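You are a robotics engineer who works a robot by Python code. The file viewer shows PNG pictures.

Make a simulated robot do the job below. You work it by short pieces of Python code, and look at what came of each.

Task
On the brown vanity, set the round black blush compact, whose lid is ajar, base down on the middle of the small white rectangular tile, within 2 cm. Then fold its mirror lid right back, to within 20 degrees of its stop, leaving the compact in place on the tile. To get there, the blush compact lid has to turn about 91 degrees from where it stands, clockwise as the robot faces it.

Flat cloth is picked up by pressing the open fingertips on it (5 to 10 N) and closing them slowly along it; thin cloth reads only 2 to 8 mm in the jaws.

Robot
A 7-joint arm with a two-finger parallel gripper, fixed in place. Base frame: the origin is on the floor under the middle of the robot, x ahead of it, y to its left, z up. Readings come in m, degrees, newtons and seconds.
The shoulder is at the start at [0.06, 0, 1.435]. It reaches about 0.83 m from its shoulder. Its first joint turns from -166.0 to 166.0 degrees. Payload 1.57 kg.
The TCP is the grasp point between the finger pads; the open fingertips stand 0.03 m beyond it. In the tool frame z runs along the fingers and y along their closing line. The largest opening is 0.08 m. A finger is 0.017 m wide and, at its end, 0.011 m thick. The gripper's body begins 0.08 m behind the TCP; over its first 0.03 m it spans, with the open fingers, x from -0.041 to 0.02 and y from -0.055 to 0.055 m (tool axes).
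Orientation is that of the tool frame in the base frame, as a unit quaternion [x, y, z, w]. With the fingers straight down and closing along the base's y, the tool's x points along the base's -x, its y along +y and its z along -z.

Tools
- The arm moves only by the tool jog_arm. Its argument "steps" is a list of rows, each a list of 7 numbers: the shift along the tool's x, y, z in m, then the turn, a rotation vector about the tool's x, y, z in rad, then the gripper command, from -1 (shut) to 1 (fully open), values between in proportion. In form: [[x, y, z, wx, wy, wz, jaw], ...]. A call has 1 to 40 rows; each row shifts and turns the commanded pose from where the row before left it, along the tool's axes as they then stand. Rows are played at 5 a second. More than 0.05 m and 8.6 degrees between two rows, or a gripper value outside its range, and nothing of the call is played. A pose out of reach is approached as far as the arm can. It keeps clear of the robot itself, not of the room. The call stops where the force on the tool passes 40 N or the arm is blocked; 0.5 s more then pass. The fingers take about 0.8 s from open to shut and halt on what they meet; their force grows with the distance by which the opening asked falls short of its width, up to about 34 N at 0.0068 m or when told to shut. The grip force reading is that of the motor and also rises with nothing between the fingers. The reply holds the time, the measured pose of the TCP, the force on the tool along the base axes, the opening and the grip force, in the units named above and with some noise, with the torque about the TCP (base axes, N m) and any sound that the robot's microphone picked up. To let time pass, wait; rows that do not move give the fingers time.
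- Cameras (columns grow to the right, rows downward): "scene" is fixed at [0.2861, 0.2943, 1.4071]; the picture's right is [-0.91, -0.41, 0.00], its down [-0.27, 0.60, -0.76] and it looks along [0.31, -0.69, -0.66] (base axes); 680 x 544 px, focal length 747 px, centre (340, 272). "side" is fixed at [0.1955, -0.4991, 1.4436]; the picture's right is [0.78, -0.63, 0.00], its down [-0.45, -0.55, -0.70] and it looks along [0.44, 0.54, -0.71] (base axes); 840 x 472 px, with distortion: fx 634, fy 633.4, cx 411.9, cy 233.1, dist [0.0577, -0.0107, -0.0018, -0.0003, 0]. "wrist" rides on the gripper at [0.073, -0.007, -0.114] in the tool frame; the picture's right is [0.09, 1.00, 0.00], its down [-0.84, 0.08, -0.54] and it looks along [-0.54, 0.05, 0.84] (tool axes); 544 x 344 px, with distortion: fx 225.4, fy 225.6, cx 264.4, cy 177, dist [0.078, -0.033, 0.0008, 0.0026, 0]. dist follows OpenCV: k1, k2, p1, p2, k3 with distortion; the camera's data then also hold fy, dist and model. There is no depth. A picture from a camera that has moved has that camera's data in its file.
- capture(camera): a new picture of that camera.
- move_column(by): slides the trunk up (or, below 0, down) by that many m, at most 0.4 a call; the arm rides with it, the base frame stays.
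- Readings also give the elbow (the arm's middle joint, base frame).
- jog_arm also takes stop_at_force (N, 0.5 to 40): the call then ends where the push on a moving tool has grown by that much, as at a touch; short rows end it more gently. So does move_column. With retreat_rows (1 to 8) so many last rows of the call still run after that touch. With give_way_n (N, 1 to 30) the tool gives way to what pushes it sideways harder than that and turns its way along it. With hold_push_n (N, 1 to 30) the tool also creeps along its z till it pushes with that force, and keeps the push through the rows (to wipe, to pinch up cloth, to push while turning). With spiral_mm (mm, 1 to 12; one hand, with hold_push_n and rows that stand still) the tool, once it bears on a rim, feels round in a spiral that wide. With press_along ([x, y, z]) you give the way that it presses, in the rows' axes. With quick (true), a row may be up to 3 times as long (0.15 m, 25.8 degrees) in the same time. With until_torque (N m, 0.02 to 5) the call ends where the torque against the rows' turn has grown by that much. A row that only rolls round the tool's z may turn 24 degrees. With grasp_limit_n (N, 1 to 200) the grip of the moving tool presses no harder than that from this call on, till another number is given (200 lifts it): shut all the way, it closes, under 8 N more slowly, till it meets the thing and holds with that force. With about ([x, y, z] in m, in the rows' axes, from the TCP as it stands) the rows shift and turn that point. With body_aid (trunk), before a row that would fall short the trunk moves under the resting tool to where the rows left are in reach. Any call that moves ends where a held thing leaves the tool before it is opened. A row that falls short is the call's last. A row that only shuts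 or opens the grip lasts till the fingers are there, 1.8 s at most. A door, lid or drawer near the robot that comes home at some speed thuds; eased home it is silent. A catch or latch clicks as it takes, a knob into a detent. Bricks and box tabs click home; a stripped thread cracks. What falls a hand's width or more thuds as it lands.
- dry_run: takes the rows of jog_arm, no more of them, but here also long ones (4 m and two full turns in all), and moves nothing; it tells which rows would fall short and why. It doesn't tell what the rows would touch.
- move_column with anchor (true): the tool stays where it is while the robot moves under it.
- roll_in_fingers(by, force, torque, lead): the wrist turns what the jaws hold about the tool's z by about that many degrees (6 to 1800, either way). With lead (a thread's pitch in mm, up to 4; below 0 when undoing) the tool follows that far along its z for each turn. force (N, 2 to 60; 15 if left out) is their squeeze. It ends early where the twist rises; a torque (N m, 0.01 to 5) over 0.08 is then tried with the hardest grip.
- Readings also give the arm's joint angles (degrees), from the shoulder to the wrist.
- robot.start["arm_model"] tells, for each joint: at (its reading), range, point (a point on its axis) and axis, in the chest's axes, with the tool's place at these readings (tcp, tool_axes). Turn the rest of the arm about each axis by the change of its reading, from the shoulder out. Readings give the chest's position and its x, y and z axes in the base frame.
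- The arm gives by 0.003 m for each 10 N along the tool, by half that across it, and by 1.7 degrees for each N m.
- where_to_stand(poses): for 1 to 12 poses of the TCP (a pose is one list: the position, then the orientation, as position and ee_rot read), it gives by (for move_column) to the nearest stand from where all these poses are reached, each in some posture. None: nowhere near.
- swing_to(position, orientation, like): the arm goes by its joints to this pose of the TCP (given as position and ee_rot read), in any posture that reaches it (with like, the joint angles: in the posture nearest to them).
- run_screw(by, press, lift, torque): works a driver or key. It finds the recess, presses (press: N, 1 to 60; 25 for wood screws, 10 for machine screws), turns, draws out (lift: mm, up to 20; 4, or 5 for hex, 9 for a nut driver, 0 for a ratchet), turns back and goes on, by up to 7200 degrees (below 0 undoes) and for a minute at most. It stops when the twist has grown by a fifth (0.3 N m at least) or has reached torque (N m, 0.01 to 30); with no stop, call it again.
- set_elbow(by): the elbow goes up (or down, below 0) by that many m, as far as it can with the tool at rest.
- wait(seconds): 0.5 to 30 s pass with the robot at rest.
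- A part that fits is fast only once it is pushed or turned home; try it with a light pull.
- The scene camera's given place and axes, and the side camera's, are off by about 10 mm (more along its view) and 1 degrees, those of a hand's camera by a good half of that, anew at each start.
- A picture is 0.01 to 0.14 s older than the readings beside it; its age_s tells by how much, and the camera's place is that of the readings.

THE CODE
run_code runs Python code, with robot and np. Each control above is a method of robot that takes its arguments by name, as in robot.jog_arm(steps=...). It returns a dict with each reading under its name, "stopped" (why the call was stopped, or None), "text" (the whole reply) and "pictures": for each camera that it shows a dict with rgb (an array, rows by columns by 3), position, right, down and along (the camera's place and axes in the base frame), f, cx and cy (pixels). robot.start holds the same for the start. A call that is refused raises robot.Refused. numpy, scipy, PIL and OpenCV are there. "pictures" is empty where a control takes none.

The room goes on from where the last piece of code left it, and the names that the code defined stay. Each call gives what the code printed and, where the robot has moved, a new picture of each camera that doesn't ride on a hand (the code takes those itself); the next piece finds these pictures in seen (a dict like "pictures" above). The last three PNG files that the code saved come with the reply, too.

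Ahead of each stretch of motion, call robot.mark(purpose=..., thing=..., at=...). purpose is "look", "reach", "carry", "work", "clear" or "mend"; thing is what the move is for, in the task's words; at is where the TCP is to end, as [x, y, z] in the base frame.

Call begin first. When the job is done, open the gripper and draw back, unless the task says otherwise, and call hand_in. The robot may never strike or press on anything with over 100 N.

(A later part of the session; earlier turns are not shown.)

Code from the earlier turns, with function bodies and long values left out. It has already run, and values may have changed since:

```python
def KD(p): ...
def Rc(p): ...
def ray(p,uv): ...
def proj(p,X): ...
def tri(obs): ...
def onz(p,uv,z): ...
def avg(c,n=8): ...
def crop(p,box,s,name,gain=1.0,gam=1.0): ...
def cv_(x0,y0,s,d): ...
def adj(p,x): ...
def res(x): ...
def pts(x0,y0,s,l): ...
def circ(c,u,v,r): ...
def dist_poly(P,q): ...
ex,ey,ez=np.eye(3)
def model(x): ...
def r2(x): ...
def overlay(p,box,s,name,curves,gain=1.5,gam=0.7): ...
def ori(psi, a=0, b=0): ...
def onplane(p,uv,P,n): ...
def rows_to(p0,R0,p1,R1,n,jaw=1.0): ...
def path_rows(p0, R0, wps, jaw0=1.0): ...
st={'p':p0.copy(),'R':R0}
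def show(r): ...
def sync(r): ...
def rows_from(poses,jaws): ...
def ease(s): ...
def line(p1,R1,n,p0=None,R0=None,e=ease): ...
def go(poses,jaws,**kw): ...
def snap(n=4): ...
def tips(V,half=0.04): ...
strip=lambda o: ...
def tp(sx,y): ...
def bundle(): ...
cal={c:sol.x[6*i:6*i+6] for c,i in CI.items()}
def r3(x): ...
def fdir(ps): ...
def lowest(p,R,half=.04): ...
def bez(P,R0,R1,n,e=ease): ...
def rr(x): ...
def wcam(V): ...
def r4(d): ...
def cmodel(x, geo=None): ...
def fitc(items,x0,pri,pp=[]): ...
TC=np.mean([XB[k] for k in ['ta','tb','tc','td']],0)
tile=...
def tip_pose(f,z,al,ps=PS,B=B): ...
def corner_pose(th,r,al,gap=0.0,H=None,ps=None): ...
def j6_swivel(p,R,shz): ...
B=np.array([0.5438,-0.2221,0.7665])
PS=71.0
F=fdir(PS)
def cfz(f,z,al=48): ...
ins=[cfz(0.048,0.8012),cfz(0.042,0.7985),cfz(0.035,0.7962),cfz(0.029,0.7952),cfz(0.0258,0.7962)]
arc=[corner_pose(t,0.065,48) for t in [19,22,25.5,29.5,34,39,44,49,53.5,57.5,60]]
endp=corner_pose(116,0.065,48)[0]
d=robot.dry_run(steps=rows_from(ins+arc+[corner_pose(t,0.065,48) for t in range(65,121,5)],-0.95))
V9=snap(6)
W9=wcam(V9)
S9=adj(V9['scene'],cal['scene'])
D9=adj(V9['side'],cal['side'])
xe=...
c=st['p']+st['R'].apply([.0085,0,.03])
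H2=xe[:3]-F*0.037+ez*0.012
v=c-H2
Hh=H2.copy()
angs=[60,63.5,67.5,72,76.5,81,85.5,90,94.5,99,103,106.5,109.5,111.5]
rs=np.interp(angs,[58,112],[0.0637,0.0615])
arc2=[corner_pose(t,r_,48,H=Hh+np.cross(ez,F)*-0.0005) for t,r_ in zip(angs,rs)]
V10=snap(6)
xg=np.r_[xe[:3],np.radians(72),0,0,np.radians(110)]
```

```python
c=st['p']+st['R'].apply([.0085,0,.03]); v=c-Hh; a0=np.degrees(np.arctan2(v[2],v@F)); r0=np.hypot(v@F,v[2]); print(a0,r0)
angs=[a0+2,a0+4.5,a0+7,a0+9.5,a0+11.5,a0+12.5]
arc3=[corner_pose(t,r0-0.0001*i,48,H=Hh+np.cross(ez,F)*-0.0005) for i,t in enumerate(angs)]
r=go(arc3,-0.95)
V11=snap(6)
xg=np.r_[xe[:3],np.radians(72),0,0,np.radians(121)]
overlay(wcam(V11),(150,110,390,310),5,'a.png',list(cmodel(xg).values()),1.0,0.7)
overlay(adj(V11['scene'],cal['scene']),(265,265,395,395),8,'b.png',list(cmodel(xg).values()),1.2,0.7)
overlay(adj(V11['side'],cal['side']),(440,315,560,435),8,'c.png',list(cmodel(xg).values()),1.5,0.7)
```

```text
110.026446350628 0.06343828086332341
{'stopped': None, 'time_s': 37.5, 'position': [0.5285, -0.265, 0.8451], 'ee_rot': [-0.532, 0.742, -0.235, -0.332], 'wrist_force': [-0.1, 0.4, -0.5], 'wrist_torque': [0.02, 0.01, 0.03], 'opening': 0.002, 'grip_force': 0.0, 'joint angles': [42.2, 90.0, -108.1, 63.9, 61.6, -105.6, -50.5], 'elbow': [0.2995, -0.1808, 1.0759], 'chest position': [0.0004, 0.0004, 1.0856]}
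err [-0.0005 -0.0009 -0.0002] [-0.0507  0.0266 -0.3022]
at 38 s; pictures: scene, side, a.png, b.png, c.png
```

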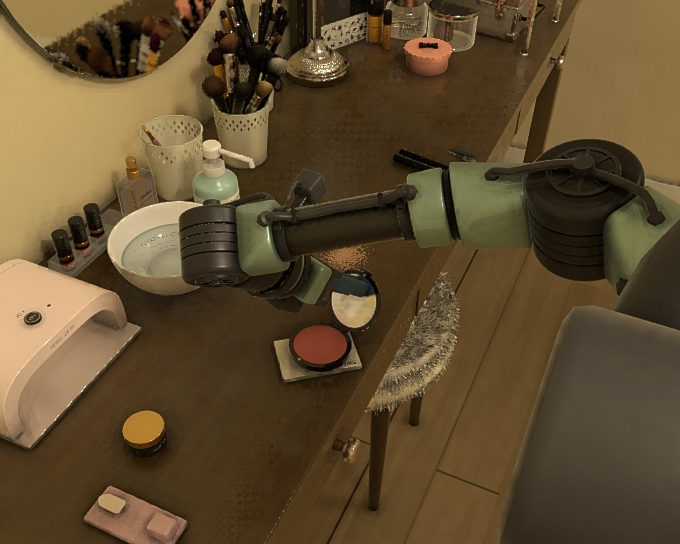

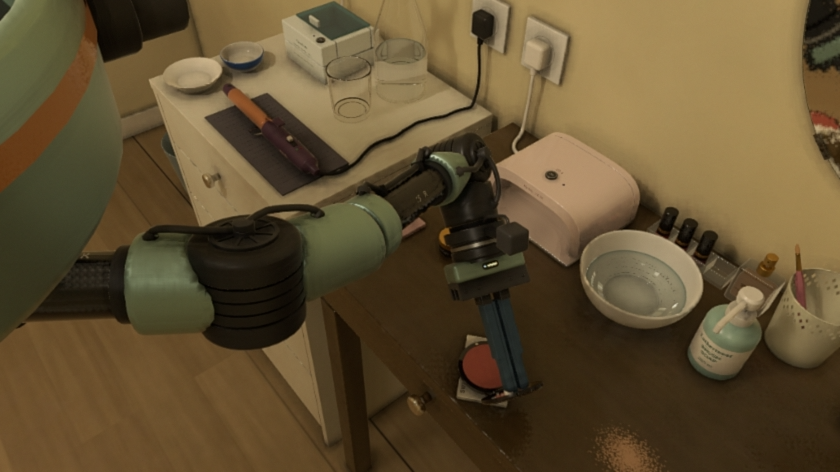

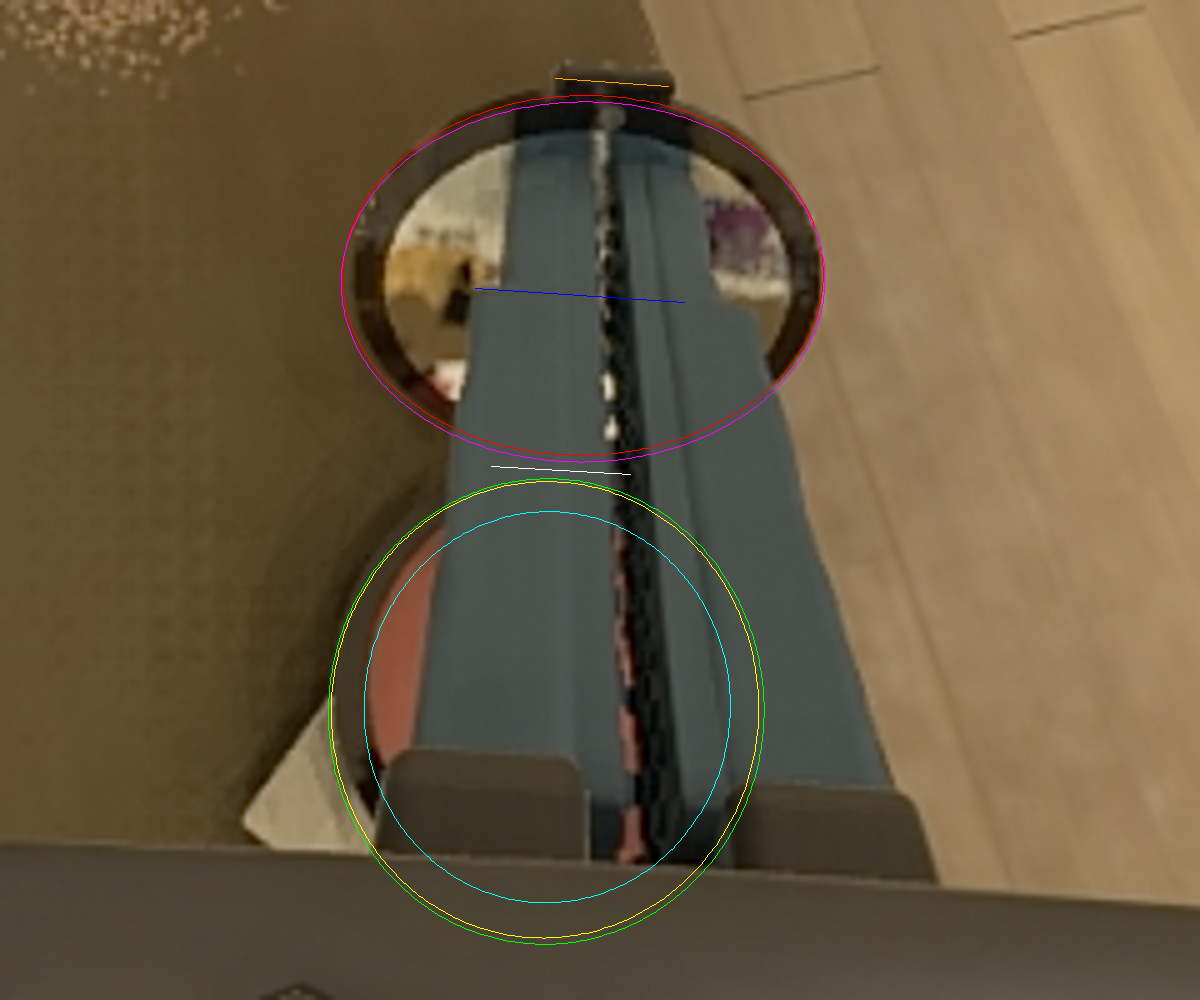

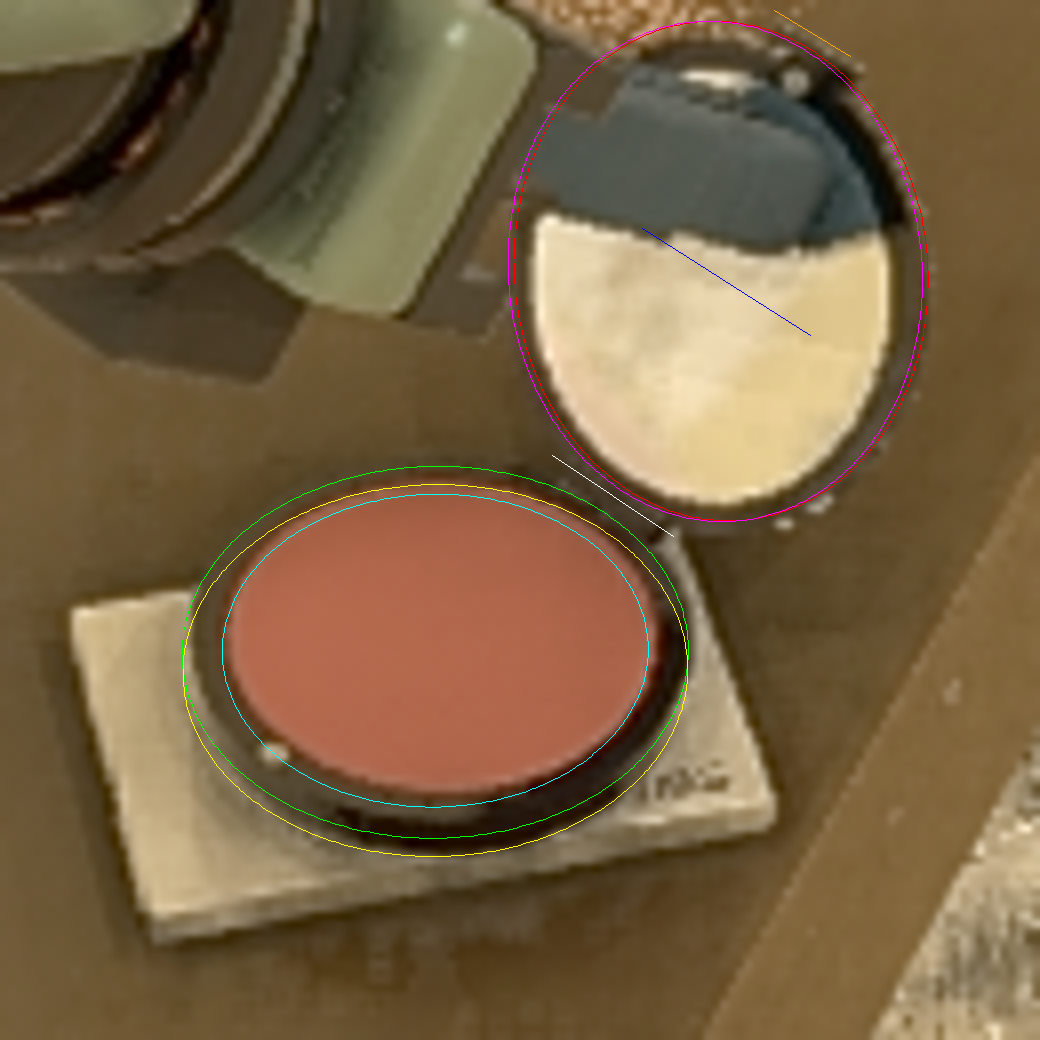

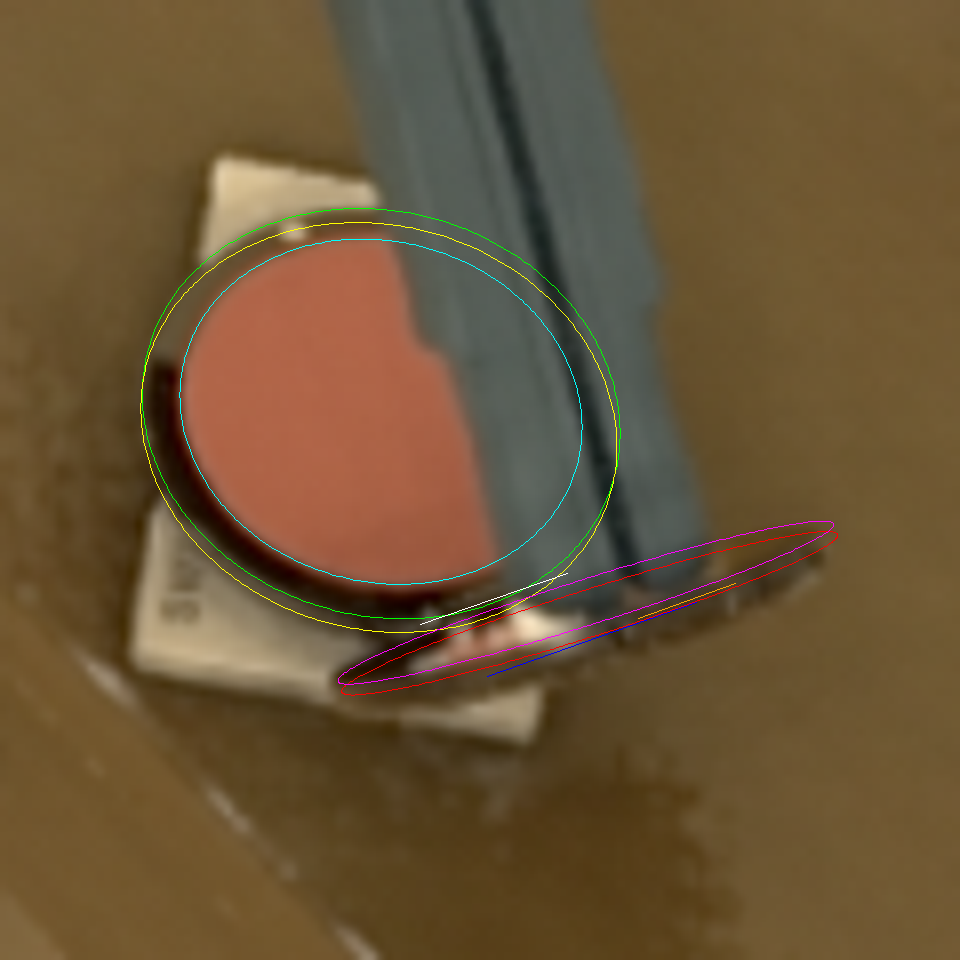

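```python
nrm=F*np.cos(np.radians(33))+ez*np.sin(np.radians(33))
pA=st['p'].copy();RA=st['R']
slow=[(pA+nrm*d,RA) for d in [0.0012,0.003,0.0055,0.010]]
pe,Re=tip_pose(0.0,0.925,40,PS,B)
rest=bez([slow[-1][0],slow[-1][0]+nrm*0.04,pe],RA,Re,8)
jaws=[-0.95]*5+[-0.6,-0.2,0.2,0.6,1,1,1]
d=robot.dry_run(steps=rows_from(slow+rest,jaws));print(d['text'])
if 'every row' in d['text']:
    robot.mark(purpose='clear',thing='blush compact lid',at=[float(v) for v in pe])
    r=go(slow+rest,jaws)
V12=snap(6)
xg=np.r_[xe[:3],np.radians(72),0,0,np.radians(120)]
overlay(wcam(V12),(170,80,370,280),5,'a.png',list(cmodel(xg).values())+[tile],1.0,0.7)
overlay(adj(V12['scene'],cal['scene']),(265,265,395,395),8,'b.png',list(cmodel(xg).values())+[tile],1.2,0.7)
overlay(adj(V12['side'],cal['side']),(440,315,560,435),8,'c.png',list(cmodel(xg).values())+[tile],1.5,0.7)
```

```text
every row is in reach
{'stopped': None, 'time_s': 40.3, 'position': [0.5512, -0.2042, 0.9498], 'ee_rot': [-0.546, 0.765, -0.201, -0.277], 'wrist_force': [0.3, 0.1, -0.4], 'wrist_torque': [0.04, -0.02, 0.02], 'opening': 0.0797, 'grip_force': 0.0, 'joint angles': [37.1, 105.6, -108.4, 63.4, 81.7, -107.4, -51.3], 'elbow': [0.3094, -0.1533, 1.1565], 'chest position': [-0.0009, 0.0005, 1.0839]}
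err [ 0.0011 -0.0003  0.0018] [0.3101 0.0161 0.08  ]
at 40 s; pictures: scene, side, a.png, b.png, c.png
```

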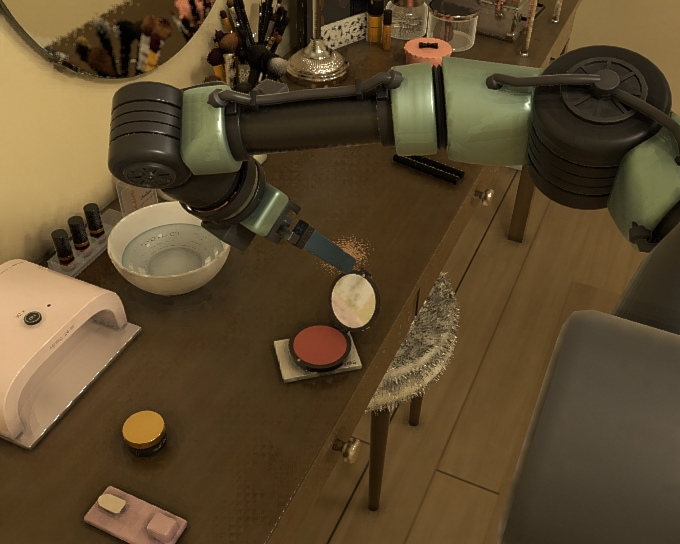

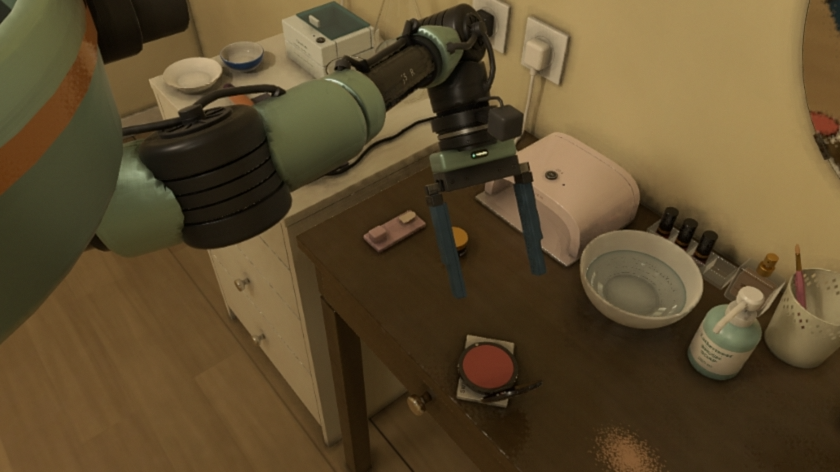

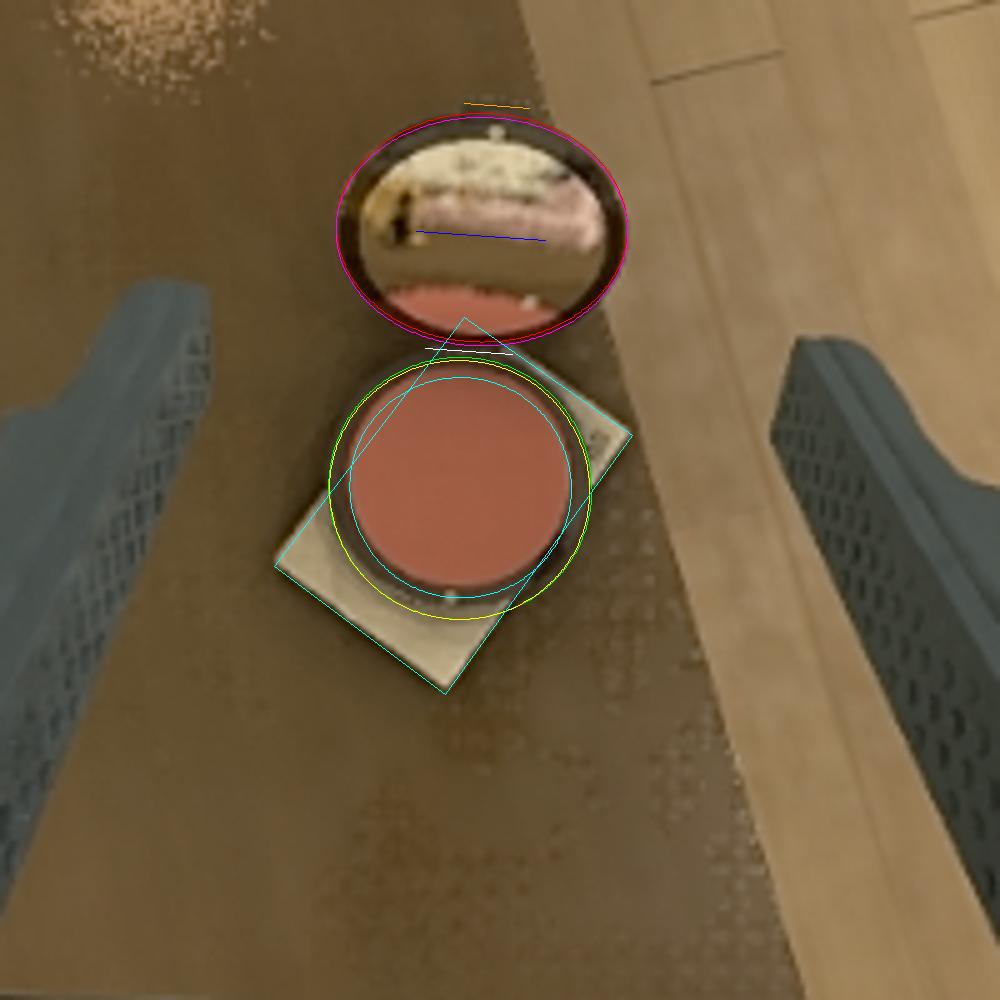

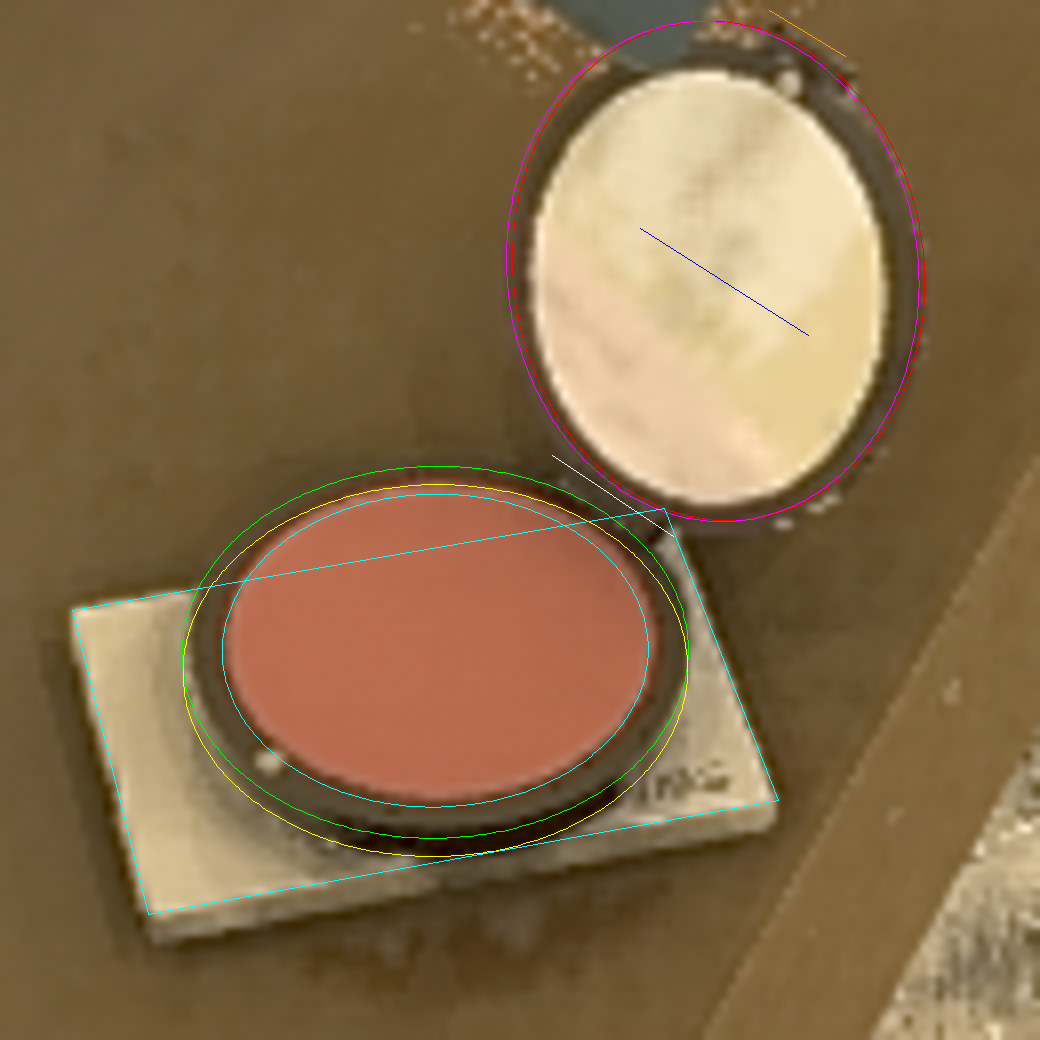

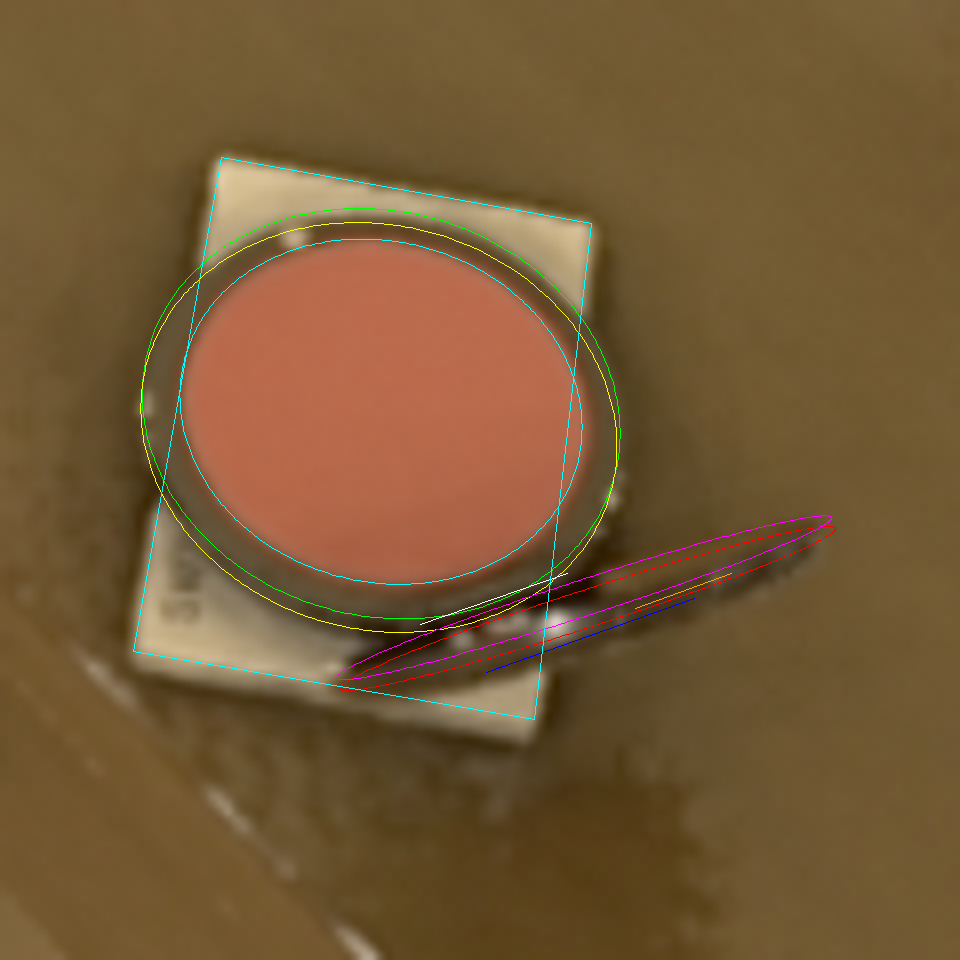

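Request:
hand_in()

```text
Handed in.
```

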